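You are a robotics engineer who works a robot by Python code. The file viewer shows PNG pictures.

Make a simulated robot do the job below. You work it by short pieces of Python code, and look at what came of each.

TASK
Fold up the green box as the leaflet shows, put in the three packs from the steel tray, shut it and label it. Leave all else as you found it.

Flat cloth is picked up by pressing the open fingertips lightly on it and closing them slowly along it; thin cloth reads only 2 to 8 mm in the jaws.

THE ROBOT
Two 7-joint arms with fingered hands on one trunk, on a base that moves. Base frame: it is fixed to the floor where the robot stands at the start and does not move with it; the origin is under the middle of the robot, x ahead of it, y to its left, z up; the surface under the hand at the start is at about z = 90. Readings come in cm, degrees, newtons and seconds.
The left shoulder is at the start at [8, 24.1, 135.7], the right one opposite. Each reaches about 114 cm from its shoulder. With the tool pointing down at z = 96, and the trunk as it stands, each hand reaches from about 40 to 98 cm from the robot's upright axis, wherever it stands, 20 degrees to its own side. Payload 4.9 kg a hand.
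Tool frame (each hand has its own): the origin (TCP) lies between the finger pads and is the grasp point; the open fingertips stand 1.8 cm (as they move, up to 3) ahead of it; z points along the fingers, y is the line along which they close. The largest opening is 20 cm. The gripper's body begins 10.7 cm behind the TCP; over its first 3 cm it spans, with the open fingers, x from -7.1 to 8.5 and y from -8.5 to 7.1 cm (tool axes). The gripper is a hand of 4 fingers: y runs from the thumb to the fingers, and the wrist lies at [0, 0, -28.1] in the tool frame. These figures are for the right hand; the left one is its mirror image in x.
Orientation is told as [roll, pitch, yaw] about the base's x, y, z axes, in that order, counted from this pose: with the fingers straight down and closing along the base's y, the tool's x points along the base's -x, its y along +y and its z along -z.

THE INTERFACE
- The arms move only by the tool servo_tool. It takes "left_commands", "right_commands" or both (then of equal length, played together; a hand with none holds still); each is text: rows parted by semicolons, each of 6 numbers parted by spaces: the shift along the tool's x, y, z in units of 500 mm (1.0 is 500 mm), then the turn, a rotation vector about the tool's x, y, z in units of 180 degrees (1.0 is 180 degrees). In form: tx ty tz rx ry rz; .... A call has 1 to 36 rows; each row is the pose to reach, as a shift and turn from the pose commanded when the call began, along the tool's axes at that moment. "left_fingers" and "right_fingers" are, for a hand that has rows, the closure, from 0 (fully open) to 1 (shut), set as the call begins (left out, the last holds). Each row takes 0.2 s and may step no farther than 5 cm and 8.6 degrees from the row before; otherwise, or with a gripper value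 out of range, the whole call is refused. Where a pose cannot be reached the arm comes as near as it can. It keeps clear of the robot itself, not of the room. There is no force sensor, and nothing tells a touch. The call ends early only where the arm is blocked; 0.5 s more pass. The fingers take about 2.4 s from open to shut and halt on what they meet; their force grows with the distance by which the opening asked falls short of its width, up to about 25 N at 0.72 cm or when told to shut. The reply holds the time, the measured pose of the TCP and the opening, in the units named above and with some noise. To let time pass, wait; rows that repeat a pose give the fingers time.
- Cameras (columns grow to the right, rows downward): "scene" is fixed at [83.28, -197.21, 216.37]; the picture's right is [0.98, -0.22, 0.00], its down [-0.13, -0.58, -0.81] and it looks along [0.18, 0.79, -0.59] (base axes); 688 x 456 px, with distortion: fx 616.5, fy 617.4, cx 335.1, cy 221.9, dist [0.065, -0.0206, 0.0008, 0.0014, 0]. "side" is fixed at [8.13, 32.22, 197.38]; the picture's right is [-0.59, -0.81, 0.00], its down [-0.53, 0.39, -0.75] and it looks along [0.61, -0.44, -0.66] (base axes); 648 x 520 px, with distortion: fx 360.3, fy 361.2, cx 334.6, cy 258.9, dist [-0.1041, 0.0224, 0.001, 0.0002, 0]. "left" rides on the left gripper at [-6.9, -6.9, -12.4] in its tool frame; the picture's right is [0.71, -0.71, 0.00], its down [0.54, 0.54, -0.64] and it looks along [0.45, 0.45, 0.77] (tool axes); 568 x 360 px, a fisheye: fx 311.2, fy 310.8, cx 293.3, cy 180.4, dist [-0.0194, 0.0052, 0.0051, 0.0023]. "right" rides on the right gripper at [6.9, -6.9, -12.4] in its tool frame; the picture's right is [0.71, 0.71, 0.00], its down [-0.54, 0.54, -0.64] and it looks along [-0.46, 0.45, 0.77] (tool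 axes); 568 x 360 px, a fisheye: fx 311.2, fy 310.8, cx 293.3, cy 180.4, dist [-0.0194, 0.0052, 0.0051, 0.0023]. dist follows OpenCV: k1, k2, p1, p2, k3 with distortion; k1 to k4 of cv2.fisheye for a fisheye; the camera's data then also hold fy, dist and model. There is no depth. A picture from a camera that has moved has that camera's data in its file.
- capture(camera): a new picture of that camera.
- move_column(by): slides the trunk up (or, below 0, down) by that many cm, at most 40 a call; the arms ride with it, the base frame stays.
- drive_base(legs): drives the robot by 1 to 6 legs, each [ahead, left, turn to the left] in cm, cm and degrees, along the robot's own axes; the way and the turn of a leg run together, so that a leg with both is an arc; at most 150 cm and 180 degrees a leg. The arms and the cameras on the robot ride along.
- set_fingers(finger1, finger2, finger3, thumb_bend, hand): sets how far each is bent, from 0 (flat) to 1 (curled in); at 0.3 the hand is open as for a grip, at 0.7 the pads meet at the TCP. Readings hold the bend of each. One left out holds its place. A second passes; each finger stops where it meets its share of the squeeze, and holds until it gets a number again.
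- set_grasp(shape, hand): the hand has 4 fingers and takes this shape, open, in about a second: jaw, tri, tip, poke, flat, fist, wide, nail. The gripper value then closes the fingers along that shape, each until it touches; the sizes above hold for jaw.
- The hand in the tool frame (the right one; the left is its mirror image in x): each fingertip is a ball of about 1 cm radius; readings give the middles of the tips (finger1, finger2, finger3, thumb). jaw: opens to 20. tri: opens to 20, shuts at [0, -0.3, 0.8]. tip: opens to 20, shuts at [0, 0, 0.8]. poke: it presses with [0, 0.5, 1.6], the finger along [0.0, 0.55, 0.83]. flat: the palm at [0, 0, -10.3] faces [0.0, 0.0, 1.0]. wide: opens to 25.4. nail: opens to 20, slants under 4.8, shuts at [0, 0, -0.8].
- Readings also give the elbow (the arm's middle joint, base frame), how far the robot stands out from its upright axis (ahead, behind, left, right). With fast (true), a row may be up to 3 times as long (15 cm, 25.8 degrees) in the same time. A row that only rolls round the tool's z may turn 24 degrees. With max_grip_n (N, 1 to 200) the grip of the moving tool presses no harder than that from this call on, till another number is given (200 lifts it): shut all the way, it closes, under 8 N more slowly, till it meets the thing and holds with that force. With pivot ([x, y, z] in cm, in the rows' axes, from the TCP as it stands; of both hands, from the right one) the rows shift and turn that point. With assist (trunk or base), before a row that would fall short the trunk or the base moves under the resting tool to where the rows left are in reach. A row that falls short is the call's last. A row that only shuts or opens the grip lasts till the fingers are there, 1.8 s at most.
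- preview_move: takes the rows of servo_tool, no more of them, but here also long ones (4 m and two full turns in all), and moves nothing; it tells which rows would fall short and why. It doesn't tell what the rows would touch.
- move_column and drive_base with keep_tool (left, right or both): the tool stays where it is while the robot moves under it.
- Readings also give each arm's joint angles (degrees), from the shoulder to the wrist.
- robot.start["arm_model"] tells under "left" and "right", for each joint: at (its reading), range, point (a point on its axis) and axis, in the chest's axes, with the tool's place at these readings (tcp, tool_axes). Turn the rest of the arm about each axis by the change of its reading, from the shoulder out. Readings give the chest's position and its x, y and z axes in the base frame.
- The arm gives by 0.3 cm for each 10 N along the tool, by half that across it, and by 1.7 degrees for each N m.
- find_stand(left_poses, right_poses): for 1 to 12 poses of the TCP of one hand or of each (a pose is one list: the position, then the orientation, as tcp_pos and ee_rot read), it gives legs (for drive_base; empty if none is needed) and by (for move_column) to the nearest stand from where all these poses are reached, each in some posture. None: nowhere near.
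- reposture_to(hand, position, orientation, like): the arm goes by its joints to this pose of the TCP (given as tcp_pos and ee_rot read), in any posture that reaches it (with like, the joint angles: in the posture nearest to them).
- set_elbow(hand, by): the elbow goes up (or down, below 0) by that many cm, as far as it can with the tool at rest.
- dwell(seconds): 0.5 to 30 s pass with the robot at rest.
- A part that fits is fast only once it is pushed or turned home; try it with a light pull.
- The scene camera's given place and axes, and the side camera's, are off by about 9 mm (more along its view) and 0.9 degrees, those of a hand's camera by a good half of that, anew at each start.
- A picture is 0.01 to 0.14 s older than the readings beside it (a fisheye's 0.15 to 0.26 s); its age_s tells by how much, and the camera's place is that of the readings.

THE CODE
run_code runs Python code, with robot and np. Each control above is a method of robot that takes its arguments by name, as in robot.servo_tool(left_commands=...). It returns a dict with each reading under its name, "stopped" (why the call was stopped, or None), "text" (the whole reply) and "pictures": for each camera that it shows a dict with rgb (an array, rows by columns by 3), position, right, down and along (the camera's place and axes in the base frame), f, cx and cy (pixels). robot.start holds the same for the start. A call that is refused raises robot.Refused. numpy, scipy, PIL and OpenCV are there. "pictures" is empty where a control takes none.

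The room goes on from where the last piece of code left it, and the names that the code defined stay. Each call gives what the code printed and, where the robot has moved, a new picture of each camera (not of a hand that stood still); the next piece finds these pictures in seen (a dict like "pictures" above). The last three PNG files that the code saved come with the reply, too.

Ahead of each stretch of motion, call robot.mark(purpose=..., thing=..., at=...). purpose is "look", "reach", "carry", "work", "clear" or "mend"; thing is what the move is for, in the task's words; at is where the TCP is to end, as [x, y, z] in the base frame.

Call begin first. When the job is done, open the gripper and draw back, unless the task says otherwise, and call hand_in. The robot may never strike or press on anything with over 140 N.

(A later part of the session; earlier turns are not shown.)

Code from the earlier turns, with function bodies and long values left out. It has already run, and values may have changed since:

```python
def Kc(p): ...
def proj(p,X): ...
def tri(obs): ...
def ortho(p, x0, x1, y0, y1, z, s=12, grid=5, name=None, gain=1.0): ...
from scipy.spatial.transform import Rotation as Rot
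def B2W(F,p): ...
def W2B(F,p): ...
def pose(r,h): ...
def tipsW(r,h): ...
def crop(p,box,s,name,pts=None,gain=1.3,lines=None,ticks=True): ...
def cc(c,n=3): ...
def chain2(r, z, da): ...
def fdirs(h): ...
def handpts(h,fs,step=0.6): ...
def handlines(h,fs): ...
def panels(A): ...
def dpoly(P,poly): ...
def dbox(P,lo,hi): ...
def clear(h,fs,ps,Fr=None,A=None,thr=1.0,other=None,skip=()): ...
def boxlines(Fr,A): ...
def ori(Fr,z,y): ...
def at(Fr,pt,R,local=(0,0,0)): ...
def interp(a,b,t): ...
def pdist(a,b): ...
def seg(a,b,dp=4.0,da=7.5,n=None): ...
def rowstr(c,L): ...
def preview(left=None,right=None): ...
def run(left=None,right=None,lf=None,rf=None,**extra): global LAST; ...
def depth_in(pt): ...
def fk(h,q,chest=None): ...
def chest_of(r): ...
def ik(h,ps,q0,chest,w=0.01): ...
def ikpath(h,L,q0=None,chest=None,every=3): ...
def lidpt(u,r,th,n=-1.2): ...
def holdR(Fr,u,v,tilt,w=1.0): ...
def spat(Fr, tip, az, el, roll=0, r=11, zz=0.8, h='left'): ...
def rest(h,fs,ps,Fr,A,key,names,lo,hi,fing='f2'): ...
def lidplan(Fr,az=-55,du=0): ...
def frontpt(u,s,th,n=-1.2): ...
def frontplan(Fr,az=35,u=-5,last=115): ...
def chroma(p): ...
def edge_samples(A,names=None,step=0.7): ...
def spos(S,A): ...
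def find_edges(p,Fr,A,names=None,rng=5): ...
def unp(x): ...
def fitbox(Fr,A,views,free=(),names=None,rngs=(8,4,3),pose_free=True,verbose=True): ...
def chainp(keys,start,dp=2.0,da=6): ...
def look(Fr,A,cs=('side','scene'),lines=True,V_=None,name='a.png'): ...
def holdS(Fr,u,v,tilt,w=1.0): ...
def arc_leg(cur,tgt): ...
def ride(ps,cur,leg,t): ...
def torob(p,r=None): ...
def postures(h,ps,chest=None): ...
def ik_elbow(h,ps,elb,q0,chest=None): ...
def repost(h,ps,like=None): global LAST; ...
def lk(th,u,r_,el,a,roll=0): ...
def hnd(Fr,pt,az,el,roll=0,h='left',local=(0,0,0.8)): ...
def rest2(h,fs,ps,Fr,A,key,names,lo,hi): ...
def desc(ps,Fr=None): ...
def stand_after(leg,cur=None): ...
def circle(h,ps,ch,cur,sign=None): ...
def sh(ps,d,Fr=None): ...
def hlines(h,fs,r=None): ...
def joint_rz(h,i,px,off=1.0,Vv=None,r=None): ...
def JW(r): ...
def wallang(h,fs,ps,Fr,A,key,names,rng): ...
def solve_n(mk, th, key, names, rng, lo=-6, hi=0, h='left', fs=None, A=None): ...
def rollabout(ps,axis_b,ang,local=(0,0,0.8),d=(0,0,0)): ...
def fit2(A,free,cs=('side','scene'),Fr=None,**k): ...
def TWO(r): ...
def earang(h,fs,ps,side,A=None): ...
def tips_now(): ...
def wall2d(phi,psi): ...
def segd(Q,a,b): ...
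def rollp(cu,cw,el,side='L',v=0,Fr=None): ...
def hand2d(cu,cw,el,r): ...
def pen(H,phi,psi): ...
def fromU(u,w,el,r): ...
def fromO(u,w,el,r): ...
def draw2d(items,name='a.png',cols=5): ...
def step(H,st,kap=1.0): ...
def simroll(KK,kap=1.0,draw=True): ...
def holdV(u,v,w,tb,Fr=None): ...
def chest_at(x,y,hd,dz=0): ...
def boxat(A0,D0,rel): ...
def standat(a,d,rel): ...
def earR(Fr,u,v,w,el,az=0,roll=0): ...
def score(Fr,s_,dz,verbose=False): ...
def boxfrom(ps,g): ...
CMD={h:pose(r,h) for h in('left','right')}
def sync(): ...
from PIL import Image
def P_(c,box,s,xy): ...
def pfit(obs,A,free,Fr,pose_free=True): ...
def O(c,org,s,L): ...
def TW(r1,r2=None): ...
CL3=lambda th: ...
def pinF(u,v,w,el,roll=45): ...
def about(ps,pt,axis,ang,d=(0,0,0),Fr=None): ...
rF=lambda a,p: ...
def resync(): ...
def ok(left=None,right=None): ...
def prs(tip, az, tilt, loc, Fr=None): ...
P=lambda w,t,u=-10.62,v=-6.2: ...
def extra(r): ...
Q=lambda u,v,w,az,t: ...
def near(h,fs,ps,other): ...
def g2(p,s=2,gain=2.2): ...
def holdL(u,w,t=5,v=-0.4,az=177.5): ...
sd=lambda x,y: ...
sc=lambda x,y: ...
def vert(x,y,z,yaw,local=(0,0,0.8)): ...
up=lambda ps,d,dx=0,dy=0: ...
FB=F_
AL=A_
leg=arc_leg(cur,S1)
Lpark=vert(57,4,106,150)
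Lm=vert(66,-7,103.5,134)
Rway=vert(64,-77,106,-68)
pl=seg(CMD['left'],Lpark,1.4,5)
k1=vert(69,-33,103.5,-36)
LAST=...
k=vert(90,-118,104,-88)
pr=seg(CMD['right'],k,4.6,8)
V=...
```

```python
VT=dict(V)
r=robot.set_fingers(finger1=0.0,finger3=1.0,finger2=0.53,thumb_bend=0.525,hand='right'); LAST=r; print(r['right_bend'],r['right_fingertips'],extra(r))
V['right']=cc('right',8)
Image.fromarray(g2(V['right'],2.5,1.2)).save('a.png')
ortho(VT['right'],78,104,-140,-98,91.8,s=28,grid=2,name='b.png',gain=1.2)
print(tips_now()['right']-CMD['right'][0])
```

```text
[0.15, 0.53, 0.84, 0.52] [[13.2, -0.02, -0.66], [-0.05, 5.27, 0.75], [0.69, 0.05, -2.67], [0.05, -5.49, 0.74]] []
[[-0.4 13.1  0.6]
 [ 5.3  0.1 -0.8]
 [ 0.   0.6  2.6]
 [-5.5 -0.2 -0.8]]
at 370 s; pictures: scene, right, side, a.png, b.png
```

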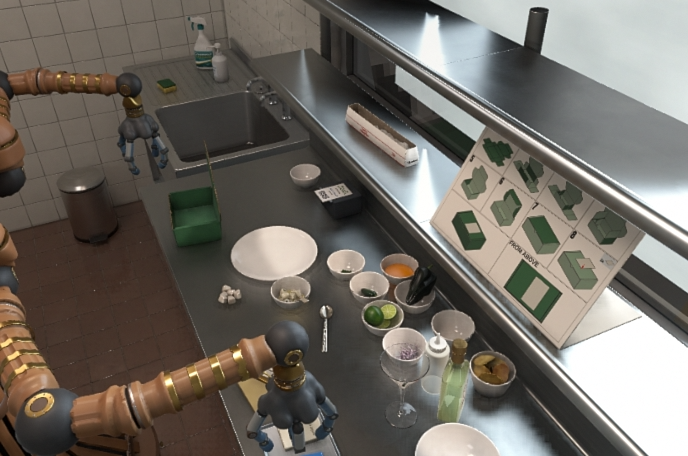

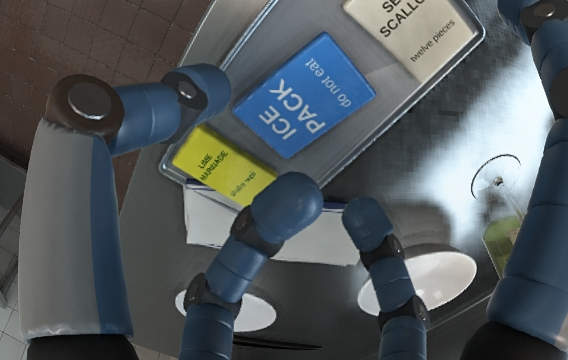

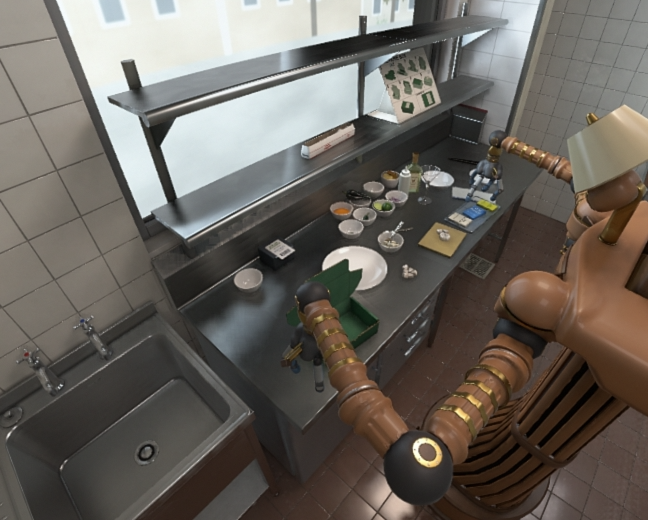

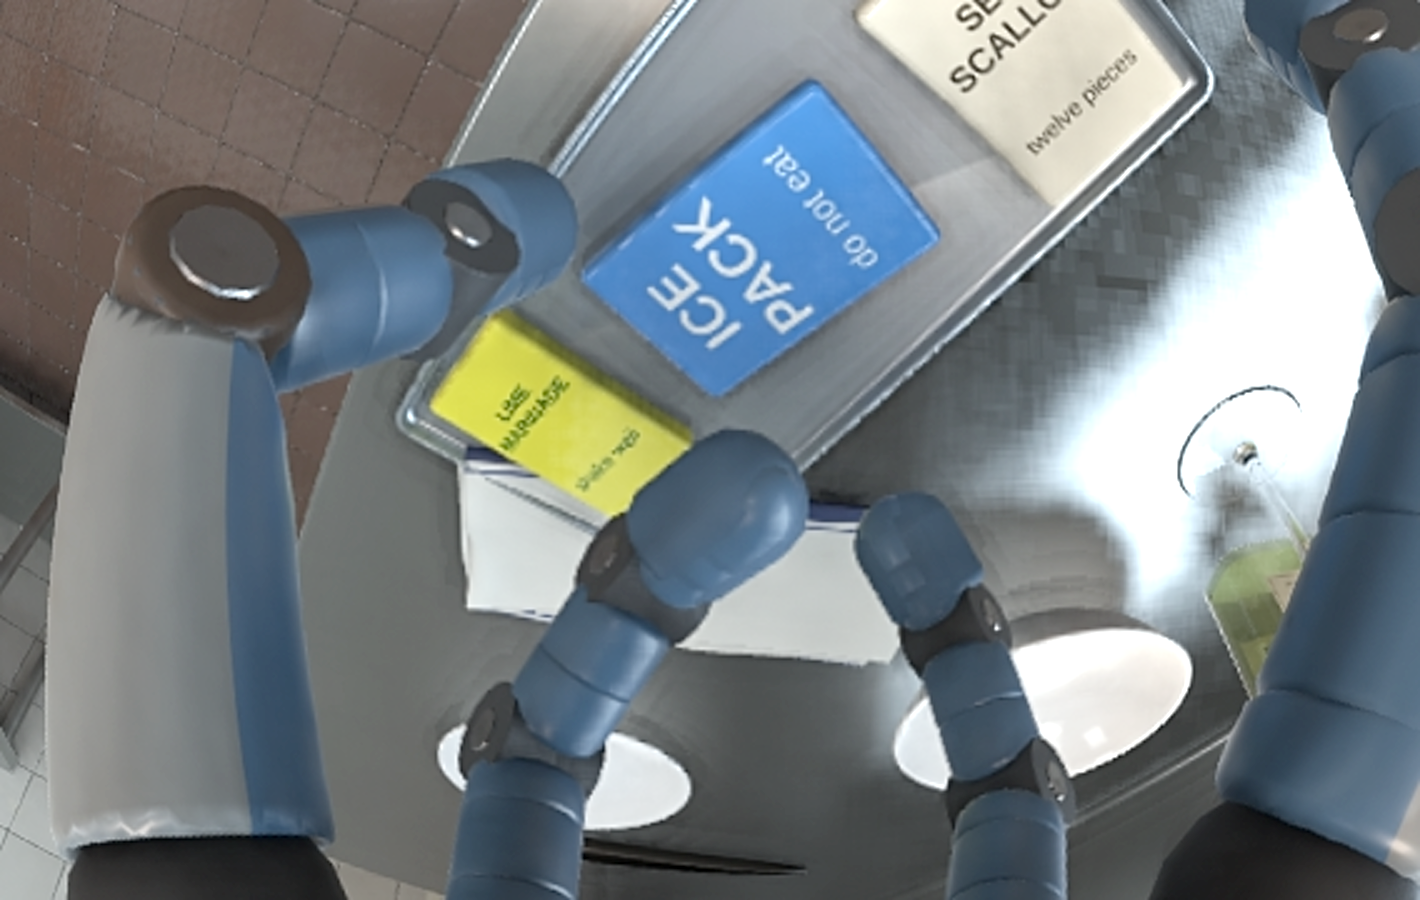

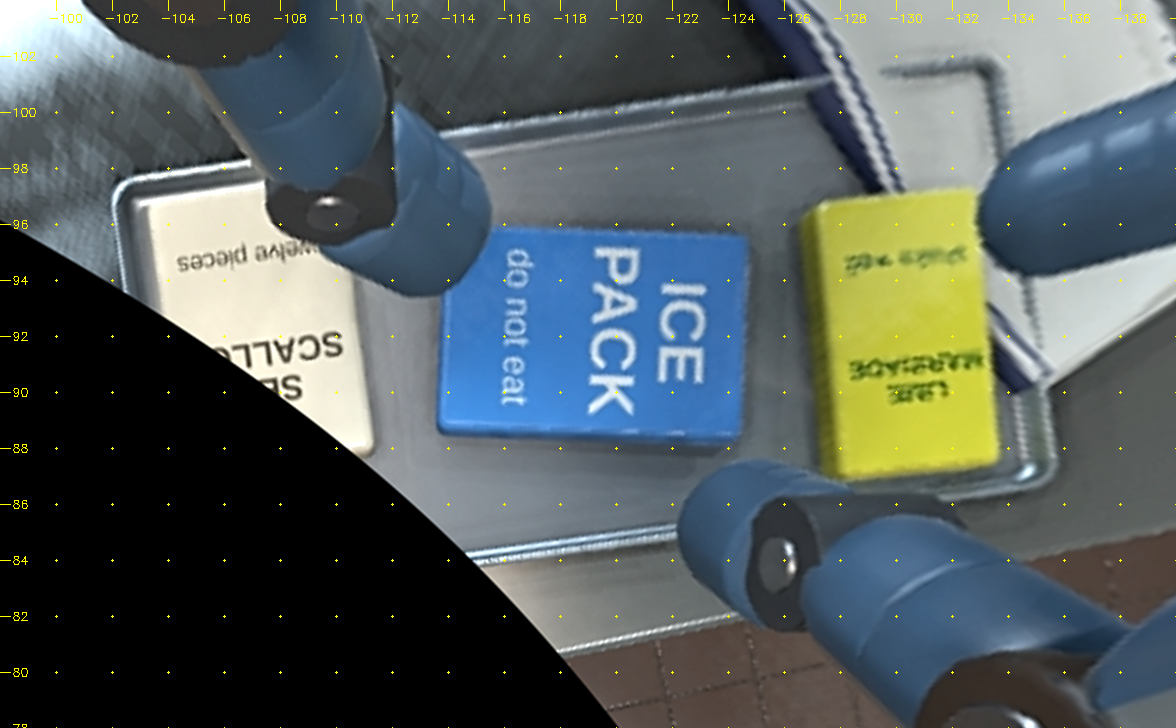

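```python
g=vert(92.2,-119.1,91.32,-92)
pr=chainp([vert(92.0,-119.0,96,-91.5),vert(92.2,-119.1,92.6,-92),g],CMD['right'],3.5,8)
if ok(right=pr):
    r=run(right=pr,max_grip_n=12); print(r['right_bend'],r['right_fingertips'],tipsW(r,'right'))
    V['right']=cc('right',6)
    Image.fromarray(g2(V['right'],2.5,1.2)).save('a.png')
```

```text
right err [ 0.09 -0.2   0.16] 0.4 pos [  92.29 -119.3    92.28] j [74.8, 80.9, -88.5, 74.3, 80.6, -88.6, 9.2]
[0.02, 0.53, 0.97, 0.52] [[14.02, -0.01, -1.05], [0.02, 5.16, 0.87], [2.33, -0.07, -5.2], [0.04, -5.35, 0.91]] [[  92.81 -105.29   93.28]
 [  97.45 -119.48   91.44]
 [  92.28 -116.95   97.47]
 [  86.95 -119.06   91.34]]
at 371 s; pictures: scene, right, side, a.png
```

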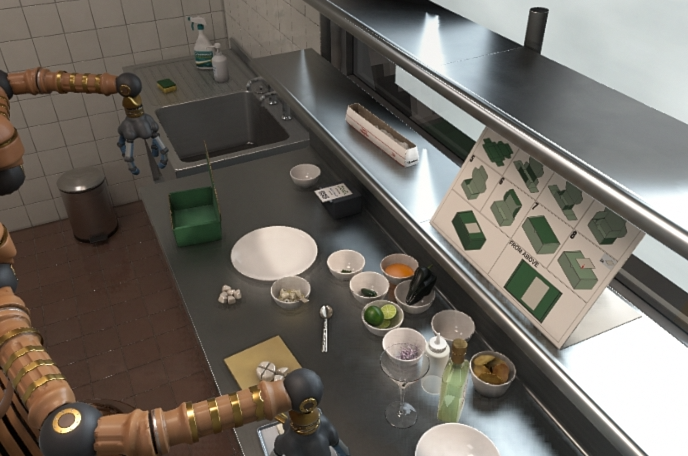

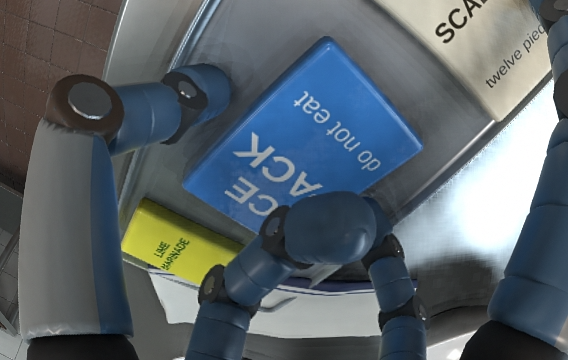

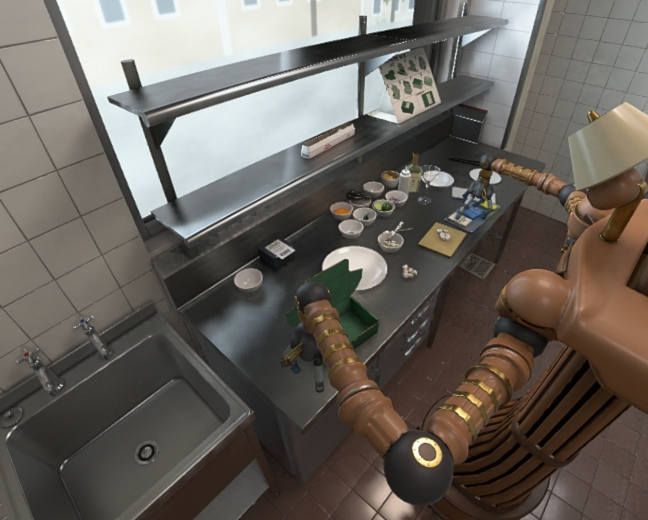

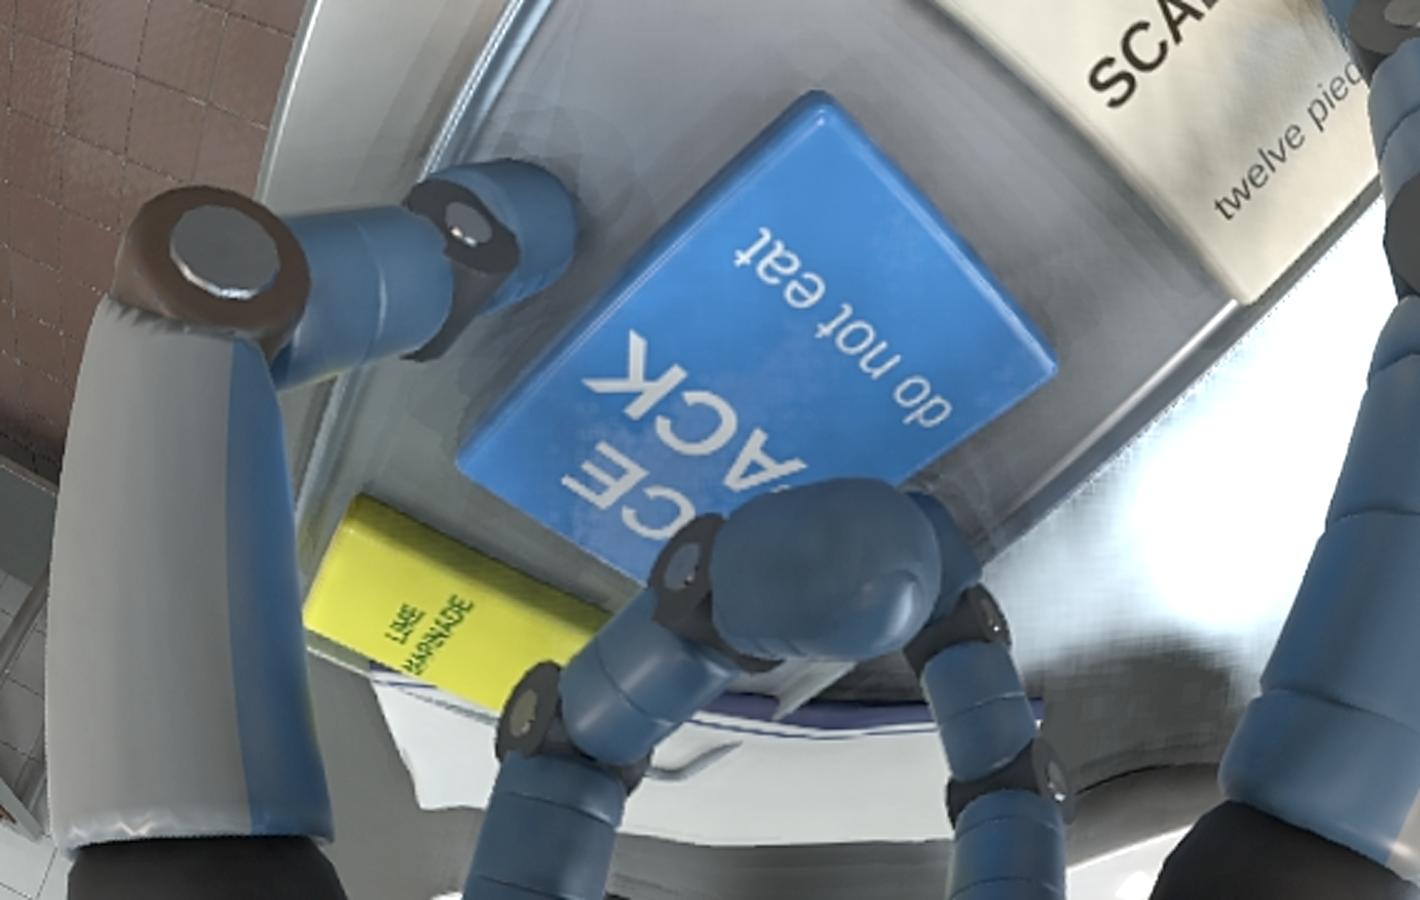

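```python
for a,b in[((822,88),(822,112)),((592,274),(465,468))]:
    print(tri([(VT['right'],(a[0]/2.5,a[1]/2.5)),(V['right'],(b[0]/2.5,b[1]/2.5))]))
robot.mark(purpose='reach',thing='blue pack',at=list(map(float,g[0])))
r=robot.set_fingers(finger2=0.7,thumb_bend=0.7,hand='right'); LAST=r; print(r['right_bend'],r['right_fingertips'],r['right_gripper_width'],tipsW(r,'right'))
pr=[up(g,0.8),up(g,2.2),up(g,4.5)]
tgt=B2W(FB,[0,0,1.2])
robot.mark(purpose='carry',thing='blue pack into the green box',at=list(map(float,tgt)))
if ok(right=pr):
    r=run(right=pr); print(r['right_bend'],r['right_fingertips'],r['right_gripper_width'])
    V['right']=cc('right',4); V['side']=cc('side',4)
    Image.fromarray(g2(V['right'],2,1.2)).save('a.png')
```

```text
(array([  89.6 , -114.  ,   89.45]), [array([ 0., -0.]), array([-0., -0.])])
(array([  88.64, -124.23,   91.61]), [array([0.8, 0.7]), array([-1.2, -1.1])])
[0.02, 0.54, 1.0, 0.55] [[14.02, -0.01, -1.05], [0.01, 4.96, 0.97], [2.6, -0.03, -5.73], [-0.01, -5.08, 0.89]] 13.54 [[  92.83 -105.14   93.5 ]
 [  97.25 -119.33   91.52]
 [  92.38 -116.53   98.22]
 [  87.22 -118.97   91.62]]
right err [ 0.21 -0.04 -0.03] 0.3 pos [  92.41 -119.14   96.59] j [74.9, 84.0, -86.8, 75.1, 83.2, -91.3, 9.6]
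[0.02, 0.54, 1.0, 0.55] [[14.02, -0.01, -1.05], [0.03, 4.77, 1.02], [2.6, -0.03, -5.73], [0.01, -5.2, 1.12]] 13.55
at 374 s; pictures: scene, right, side, a.png
```

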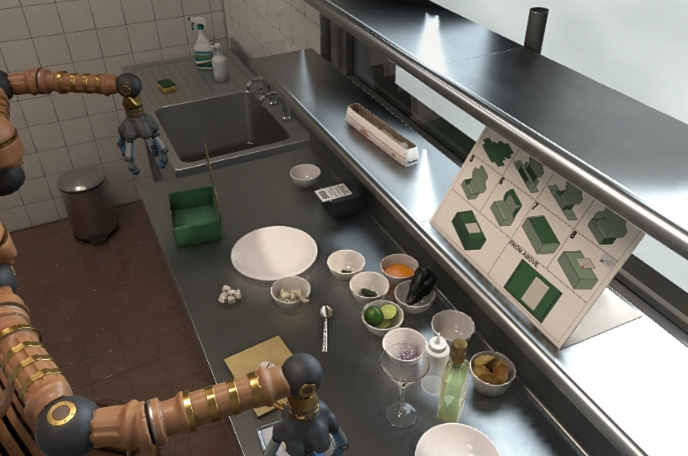

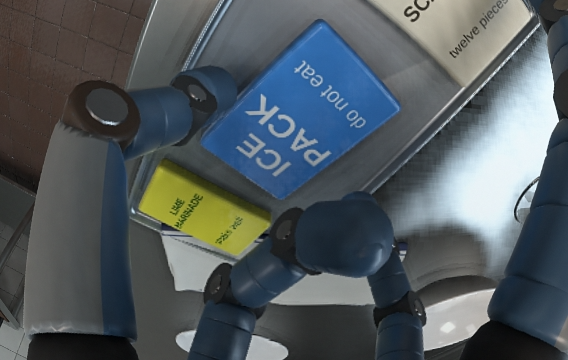

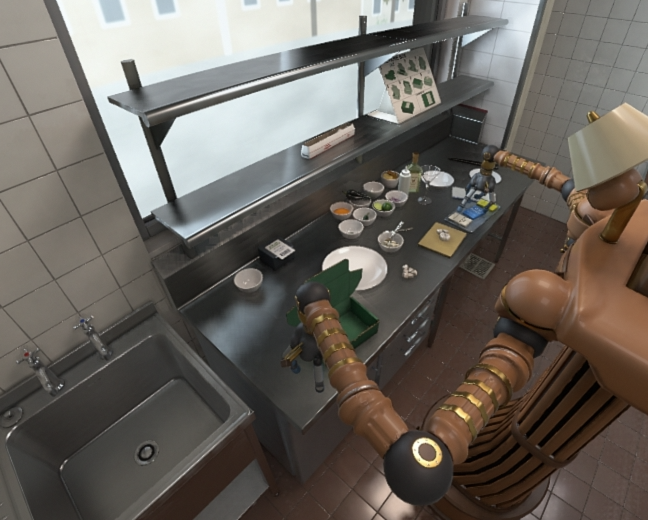

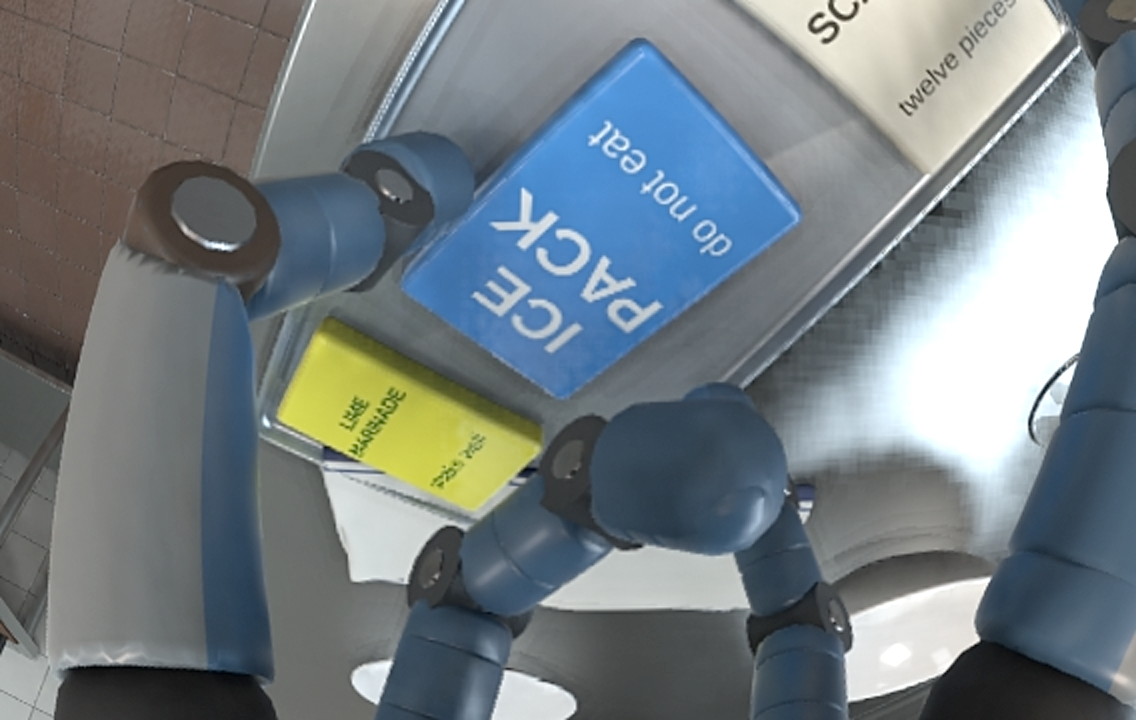

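```python
V['right']=cc('right',10); V3=V['right']
a=crop(VT['right'],(160,20,390,225),4,None,gain=1.2); b=crop(V3,(130,10,410,265),3.2,None,gain=1.2)
Image.fromarray(np.hstack([a[:810],b[:810]])).save('a.png')
for nm,a,b in[('B',(590/2.5,273/2.5),(403/2,288/2)),('C',(722/2.5,395/2.5),(563/2,398/2)),('Y1',(433/2.5,406/2.5),(278/2,415/2)),('Y2',(696/2.5,450/2.5),(540/2,447/2)),('Y3',(617/2.5,518/2.5),(474/2,510/2))]:
    print(nm,tri([(VT['right'],a),(V3,b)]))
ortho(V3,78,104,-140,-98,91.8,s=28,grid=2,name='b.png',gain=1.2)
```

```text
B (array([  88.55, -124.1 ,   92.03]), [array([1.1, 1.7]), array([-1.7, -2.2])])
C (array([  95.62, -124.44,   91.94]), [array([0.9, 0.5]), array([-1.3, -0.6])])
Y1 (array([  87.82, -134.21,   91.11]), [array([0.6, 0.8]), array([-0.8, -0.9])])
Y2 (array([  97.1 , -127.48,   91.48]), [array([0.3, 0.1]), array([-0.3, -0.1])])
Y3 (array([  97.6 , -133.07,   91.44]), [array([0.9, 0.6]), array([-1.2, -0.6])])
at 374 s; pictures: a.png, b.png
```

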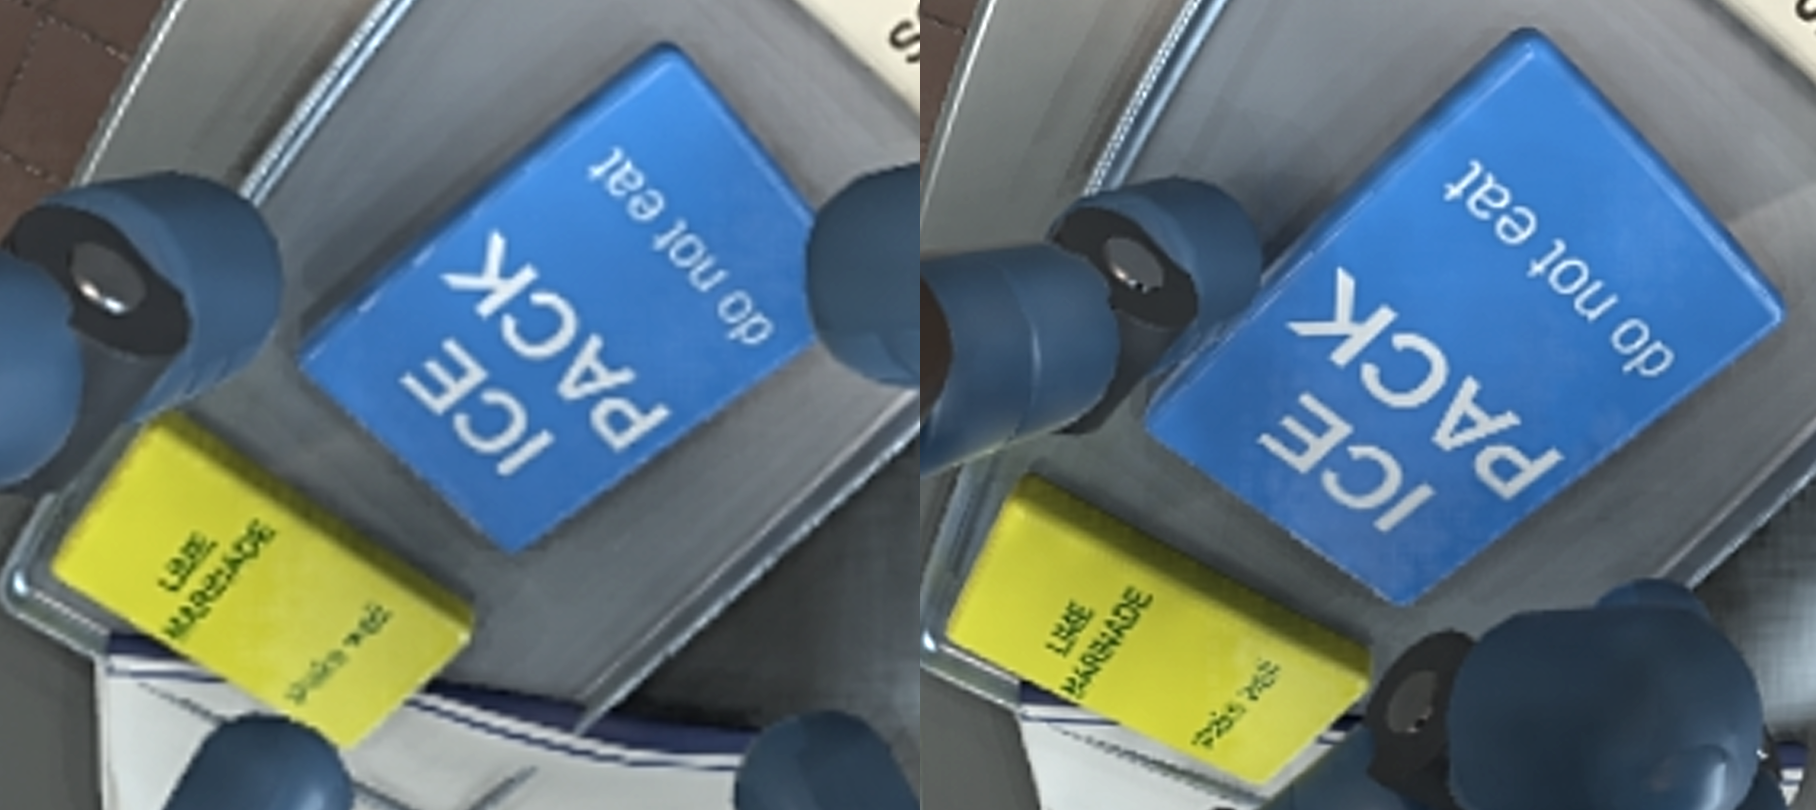

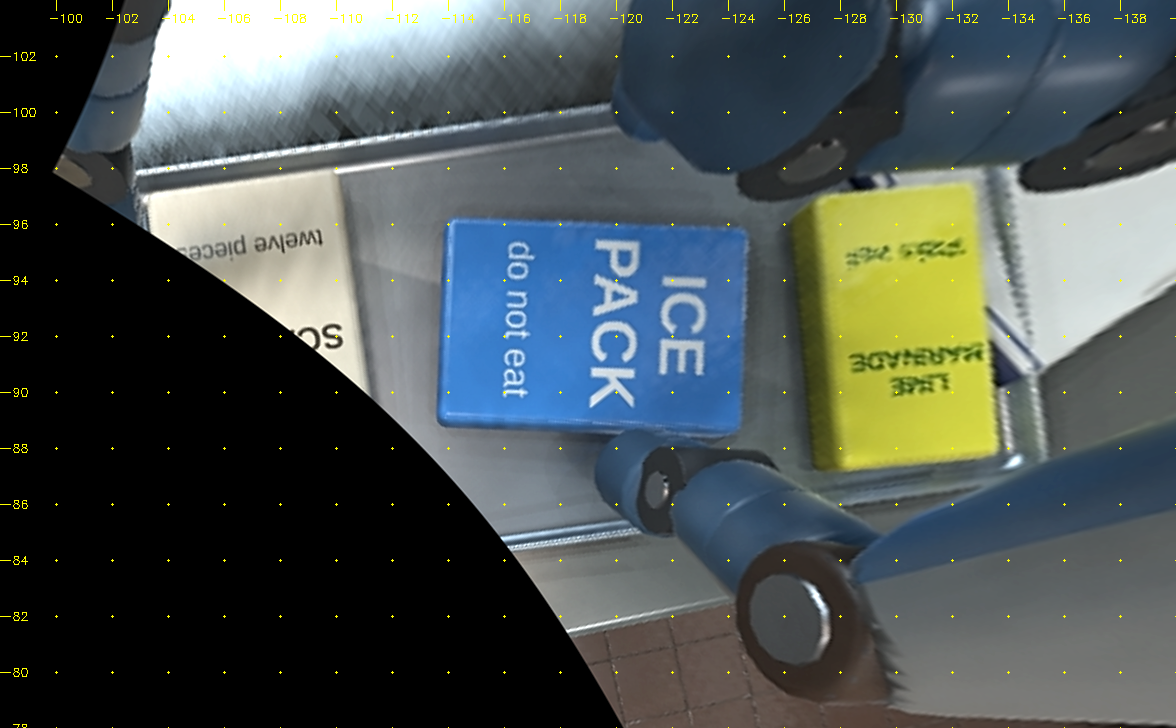

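```python
g=vert(92.2,-119.05,91.70,-92)
robot.mark(purpose='mend',thing='blue pack, grip again',at=list(map(float,g[0])))
r=robot.set_fingers(finger2=0.53,thumb_bend=0.525,hand='right'); LAST=r; print(r['right_fingertips'])
pr=[up(g,2.2),up(g,0.7),g]
if ok(right=pr):
    r=run(right=pr); print(r['right_fingertips'],tipsW(r,'right'))
    r=robot.set_fingers(finger2=0.7,thumb_bend=0.7,hand='right'); LAST=r; print(r['right_bend'],r['right_fingertips'],tipsW(r,'right'))
    V['right']=cc('right',4)
    Image.fromarray(g2(V['right'],2,1.2)).save('a.png')
```

```text
[[14.02, -0.01, -1.05], [-0.01, 5.26, 0.87], [2.6, -0.03, -5.73], [-0.03, -5.55, 0.75]]
right err [ 0.13 -0.25 -0.07] 0.2 pos [  92.33 -119.3    92.43] j [74.8, 80.9, -88.0, 74.4, 80.6, -89.2, 9.1]
[[14.02, -0.01, -1.05], [-0.01, 5.26, 0.87], [2.6, -0.03, -5.73], [-0.03, -5.55, 0.75]] [[  92.86 -105.29   93.46]
 [  97.59 -119.51   91.56]
 [  92.4  -116.69   98.16]
 [  86.78 -119.12   91.68]]
[0.02, 0.54, 1.0, 0.61] [[14.02, -0.01, -1.05], [0.04, 4.76, 1.16], [2.6, -0.03, -5.73], [-0.03, -4.37, 1.42]] [[  92.75 -105.22   93.76]
 [  96.94 -119.39   91.58]
 [  92.32 -116.6    98.5 ]
 [  87.81 -119.09   91.4 ]]
at 377 s; pictures: scene, right, side, a.png
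```

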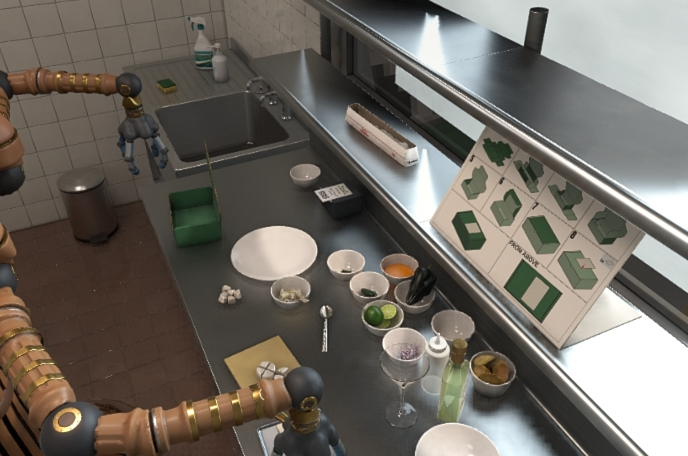

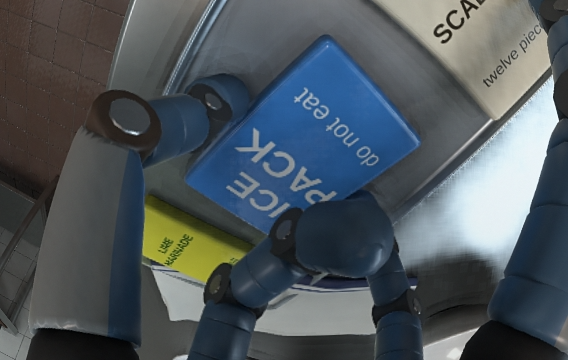

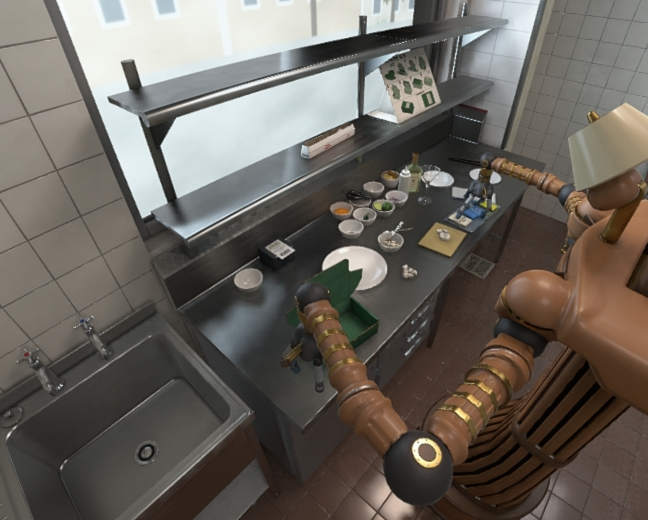

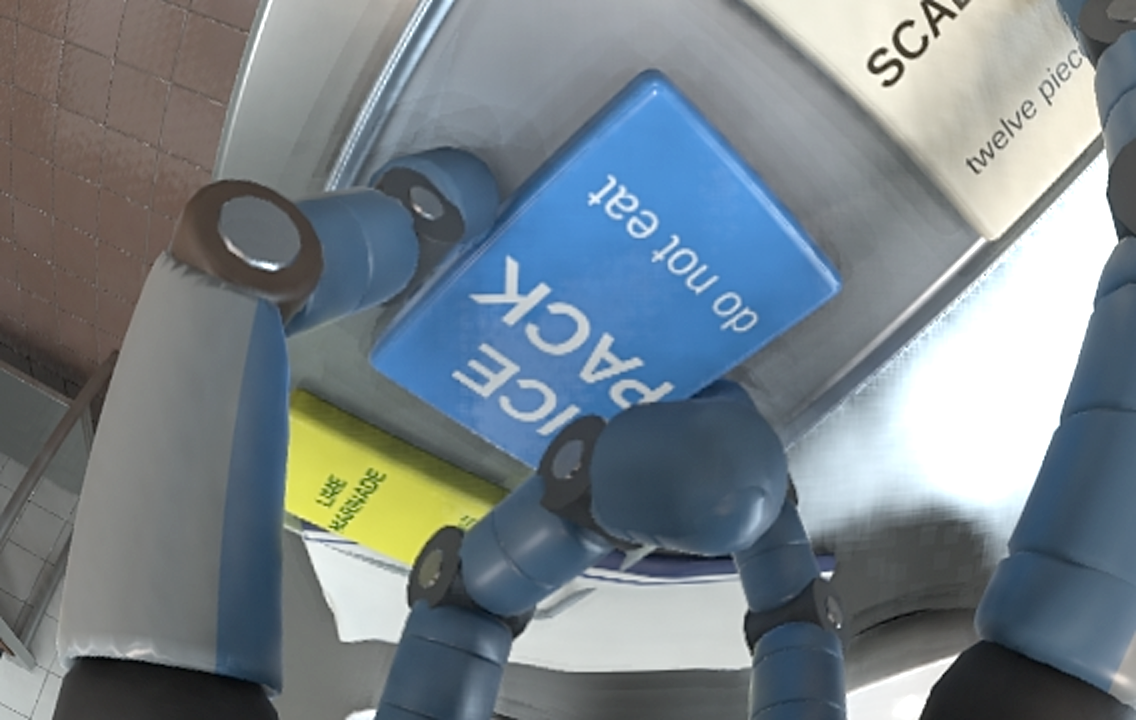

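```python
robot.mark(purpose='carry',thing='blue pack into the green box',at=list(map(float,tgt)))
pr=[up(g,0.6),up(g,1.3),up(g,2.3),up(g,3.8)]
if ok(right=pr):
    r=run(right=pr); print(r['right_bend'],r['right_fingertips'])
    V['right']=cc('right',4)
    Image.fromarray(g2(V['right'],2,1.2)).save('a.png')
```

```text
right err [ 0.22  0.02 -0.14] 0.1 pos [  92.42 -119.03   96.16] j [75.1, 83.7, -86.8, 75.6, 83.0, -91.3, 10.0]
[0.02, 0.51, 1.0, 0.66] [[14.02, -0.01, -1.05], [0.02, 5.35, 1.52], [2.6, -0.03, -5.73], [0.06, -3.78, 1.72]]
at 378 s; pictures: scene, right, side, a.png
```

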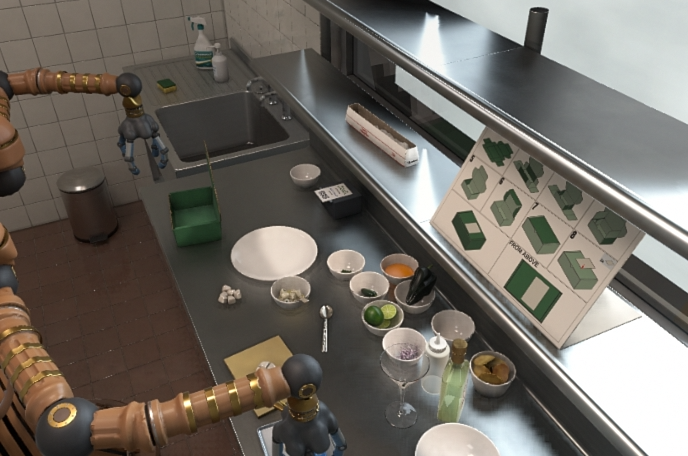

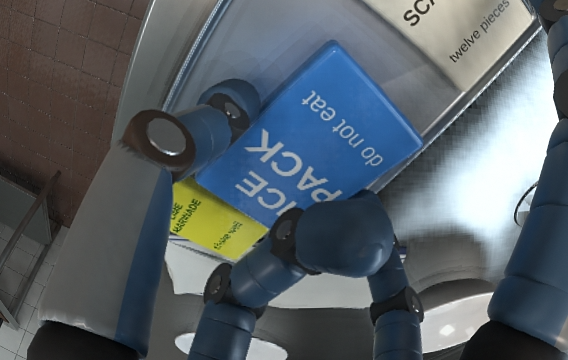

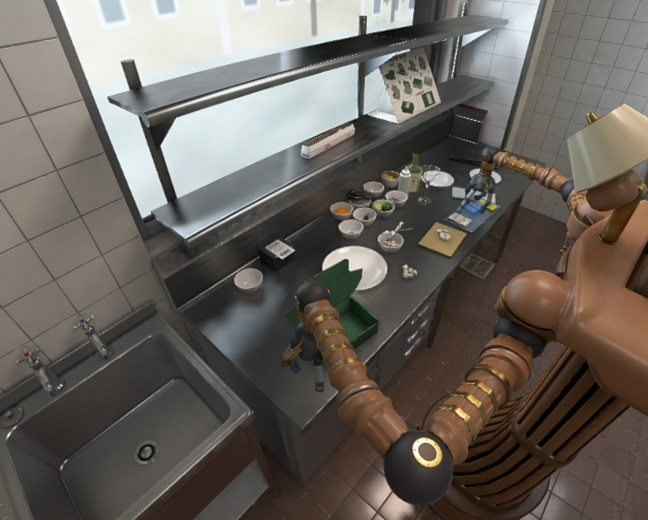

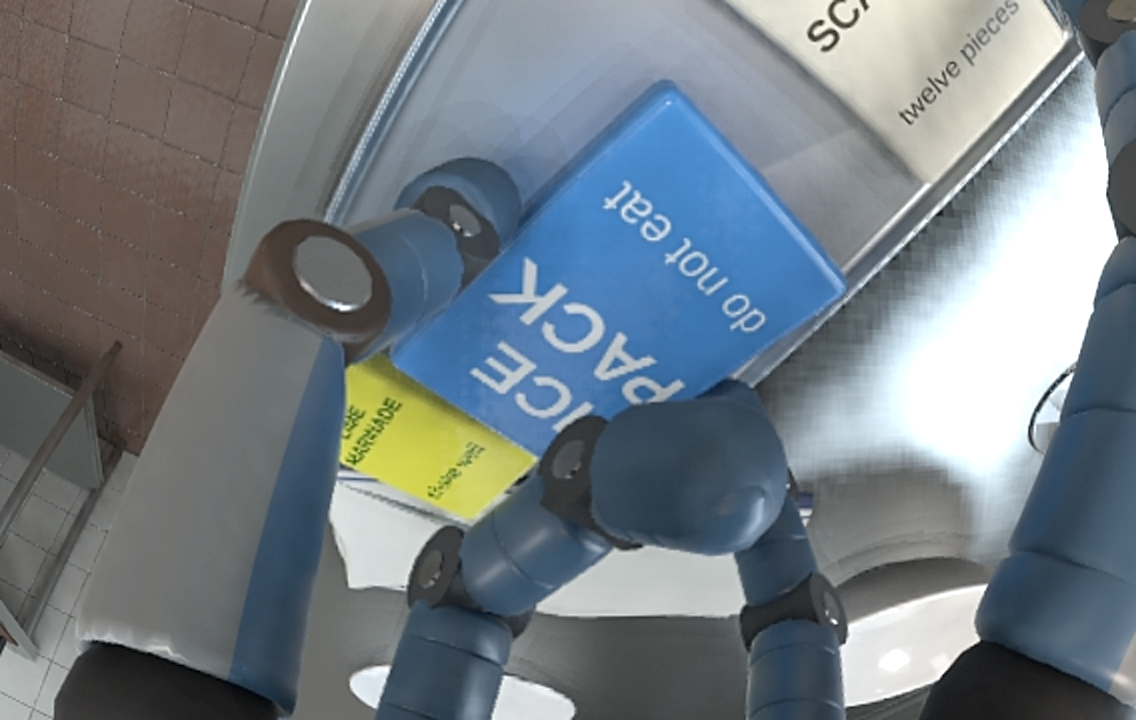

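```python
def inbox(u,v,w,tilt=0,local=(0,0,0.8),dyaw=0):
    p=B2W(FB,[u,v,w]); R=vert(0,0,0,FB['yaw']+dyaw)[1]; R=Rot.from_rotvec(FB['R'][:,0]*np.radians(tilt)).as_matrix()@R
    return (p-R@np.array(local),R)
print(np.round(W2B(FB,inbox(0,0,0,3,(0,0,-10))[0]),2))
def smooth(keys,start,dp=4.6,da=8.0,ramp=3):
    # rows along a rounded path through the keys, with an easy start and end
    from scipy.interpolate import PchipInterpolator
    K=[start]+list(keys); s=np.r_[0,np.cumsum([max(pdist(a,b)[0]/dp,pdist(a,b)[1]/da,1e-3) for a,b in zip(K[:-1],K[1:])])]
    Pi=PchipInterpolator(s,np.array([k[0] for k in K]))
    def at_(t):
        i=min(np.searchsorted(s,t,'right')-1,len(K)-2); f=(t-s[i])/(s[i+1]-s[i]); return (Pi(t),interp(K[i],K[i+1],f)[1])
    n=int(np.ceil(s[-1]))+ramp-1
    while True:
        wgt=np.minimum(np.minimum(np.arange(1,n+1),np.arange(n,0,-1))/ramp,1); T=np.cumsum(wgt)/wgt.sum()*s[-1]
        rows=[at_(t) for t in T]; rows[-1]=K[-1]; D=np.array([pdist(a,b) for a,b in zip([start]+rows[:-1],rows)])
        if D[:,0].max()<4.9 and D[:,1].max()<8.4: return rows
        n+=1
above=inbox(0,-0.6,11.8,1.5,(0,0,1.6))
pr=smooth([vert(91,-115,101.5,-88),vert(86,-95,103.5,-62),vert(76,-60,104,-24),inbox(16,-1.8,12.6,0,(0,0,1.6)),above],CMD['right'])
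print(len(pr))
fsG=[(14,-1.05,-26),(5.3,1.5,15),(-2.6,-5.7,120),(3.8,1.7,20)]
print([c_ for c_ in [clear('right',[(14,-1.05,-26),JW(5.3),JW(1.2),JW(4)],p,FB,AL,1.0,other=('left',[JW(6)]*4,CMD['left'])) for p in pr] if c_])
if ok(right=pr):
    r=run(right=pr); print(r['right_bend'],r['right_fingertips'])
    V={c:cc(c,4) for c in('side','scene','left','right')}
    F_,A_=fit2(AL,('lid',),rngs=(3,2))
    crop(V['right'],(0,0,568,360),2.3,'a.png',gain=1.6,lines=boxlines(FB,AL))
```

```text
[ 0.    0.52 -9.99]
27
[]
right err [ 0.04 -0.01 -0.19] 0.3 pos [ 70.99 -15.67 103.51] j [-18.3, 91.9, -87.3, 67.2, 88.8, -92.8, -0.4]
[0.02, 0.51, 1.0, 0.66] [[14.02, -0.01, -1.05], [0.02, 5.35, 1.52], [2.6, -0.03, -5.73], [-0.01, -3.76, 1.66]]
fit [147, 240] med 0.66 [ 71.91 -15.88   2.14] {'lid': np.float64(7.8)}
at 385 s; pictures: scene, right, side, a.png
```

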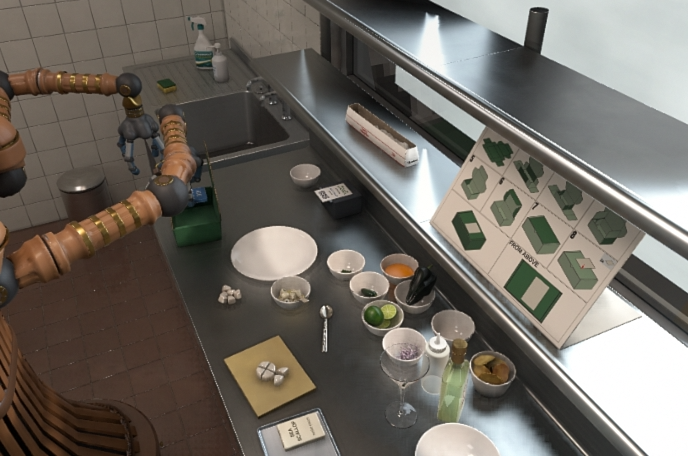

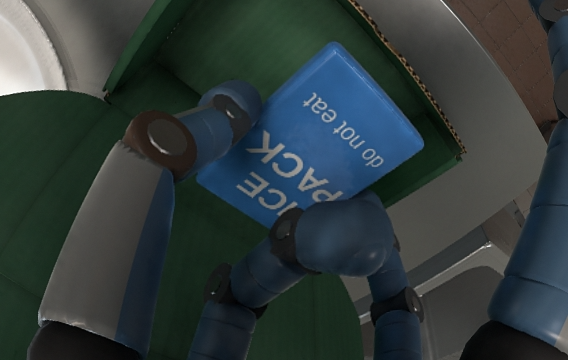

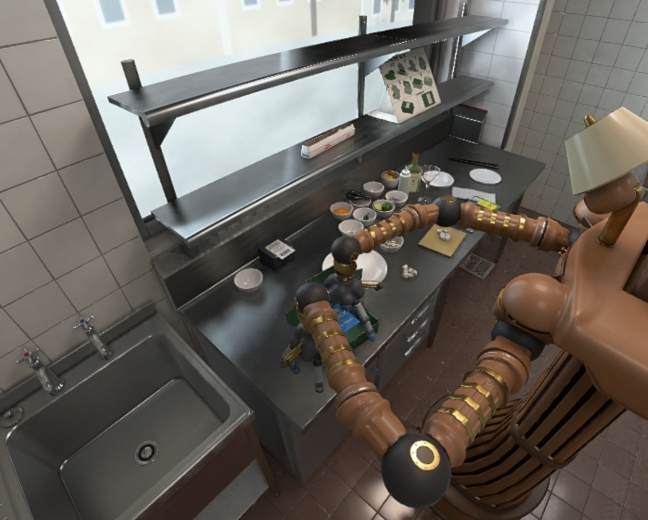

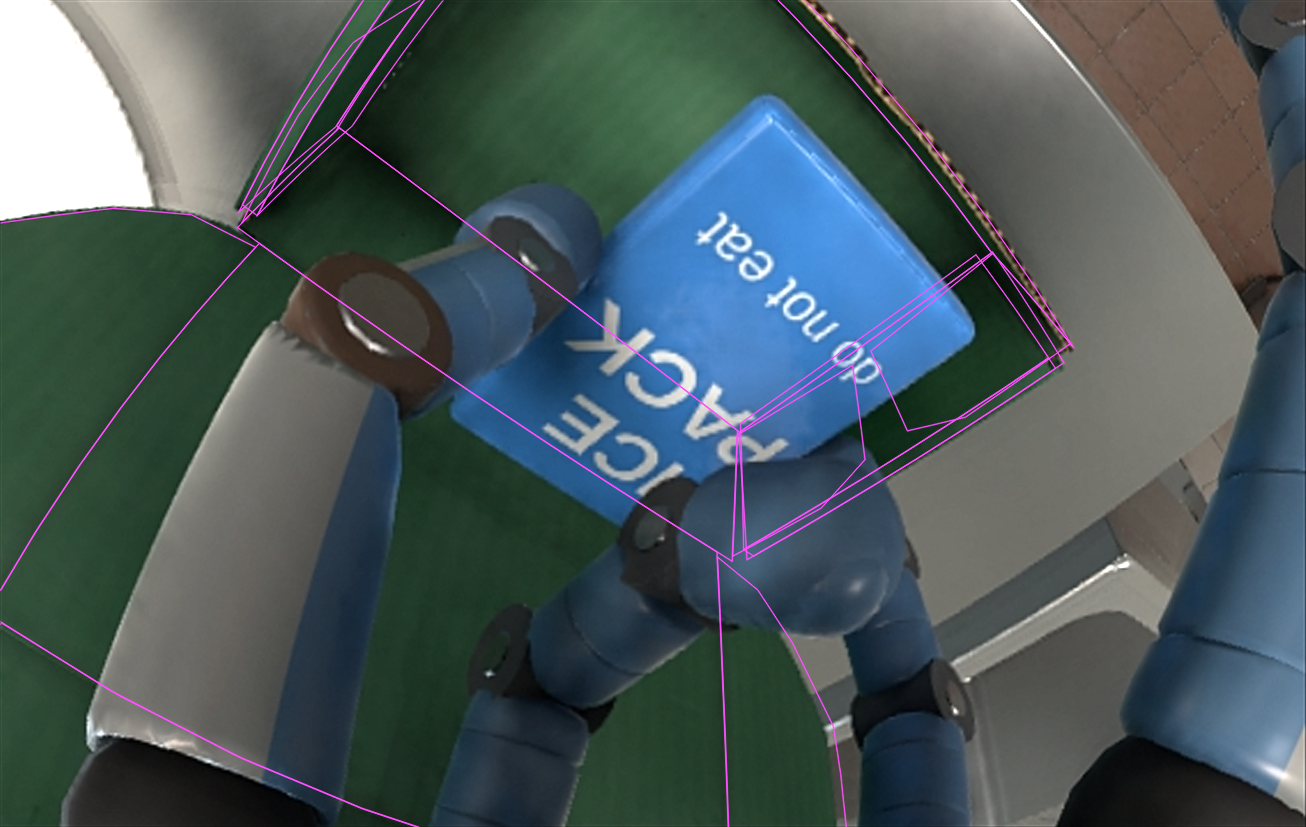

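```python
LG=(0,0,1.6)
pr=[inbox(0,-0.3,10.3,2,LG),inbox(0,0.1,7.6,2.5,LG),inbox(0,0.5,4.8,3,LG),inbox(0,0.6,2.8,3,LG),inbox(0,0.6,1.7,3,LG),inbox(0,0.6,1.2,3,LG)]
if ok(right=pr):
    r=run(right=pr); print(r['right_bend'],r['right_fingertips'],W2B(FB,tipsW(r,'right')))
    V['right']=cc('right',4)
    crop(V['right'],(0,0,568,360),2.3,'a.png',gain=1.6,lines=boxlines(FB,AL))
```

```text
right err [ 0.29 -0.07  0.12] 0.4 pos [ 72.39 -15.65  93.22] j [-18.9, 84.9, -91.1, 65.3, 82.6, -86.8, -1.3]
[0.02, 0.51, 1.0, 0.66] [[14.02, -0.01, -1.05], [0.02, 5.35, 1.52], [2.6, -0.03, -5.73], [-0.01, -3.76, 1.66]] [[  0.02 -13.26   3.23]
 [ -5.26   0.89   1.37]
 [  0.07  -2.1    8.51]
 [  3.85   0.88   1.28]]
at 386 s; pictures: scene, right, side, a.png
```

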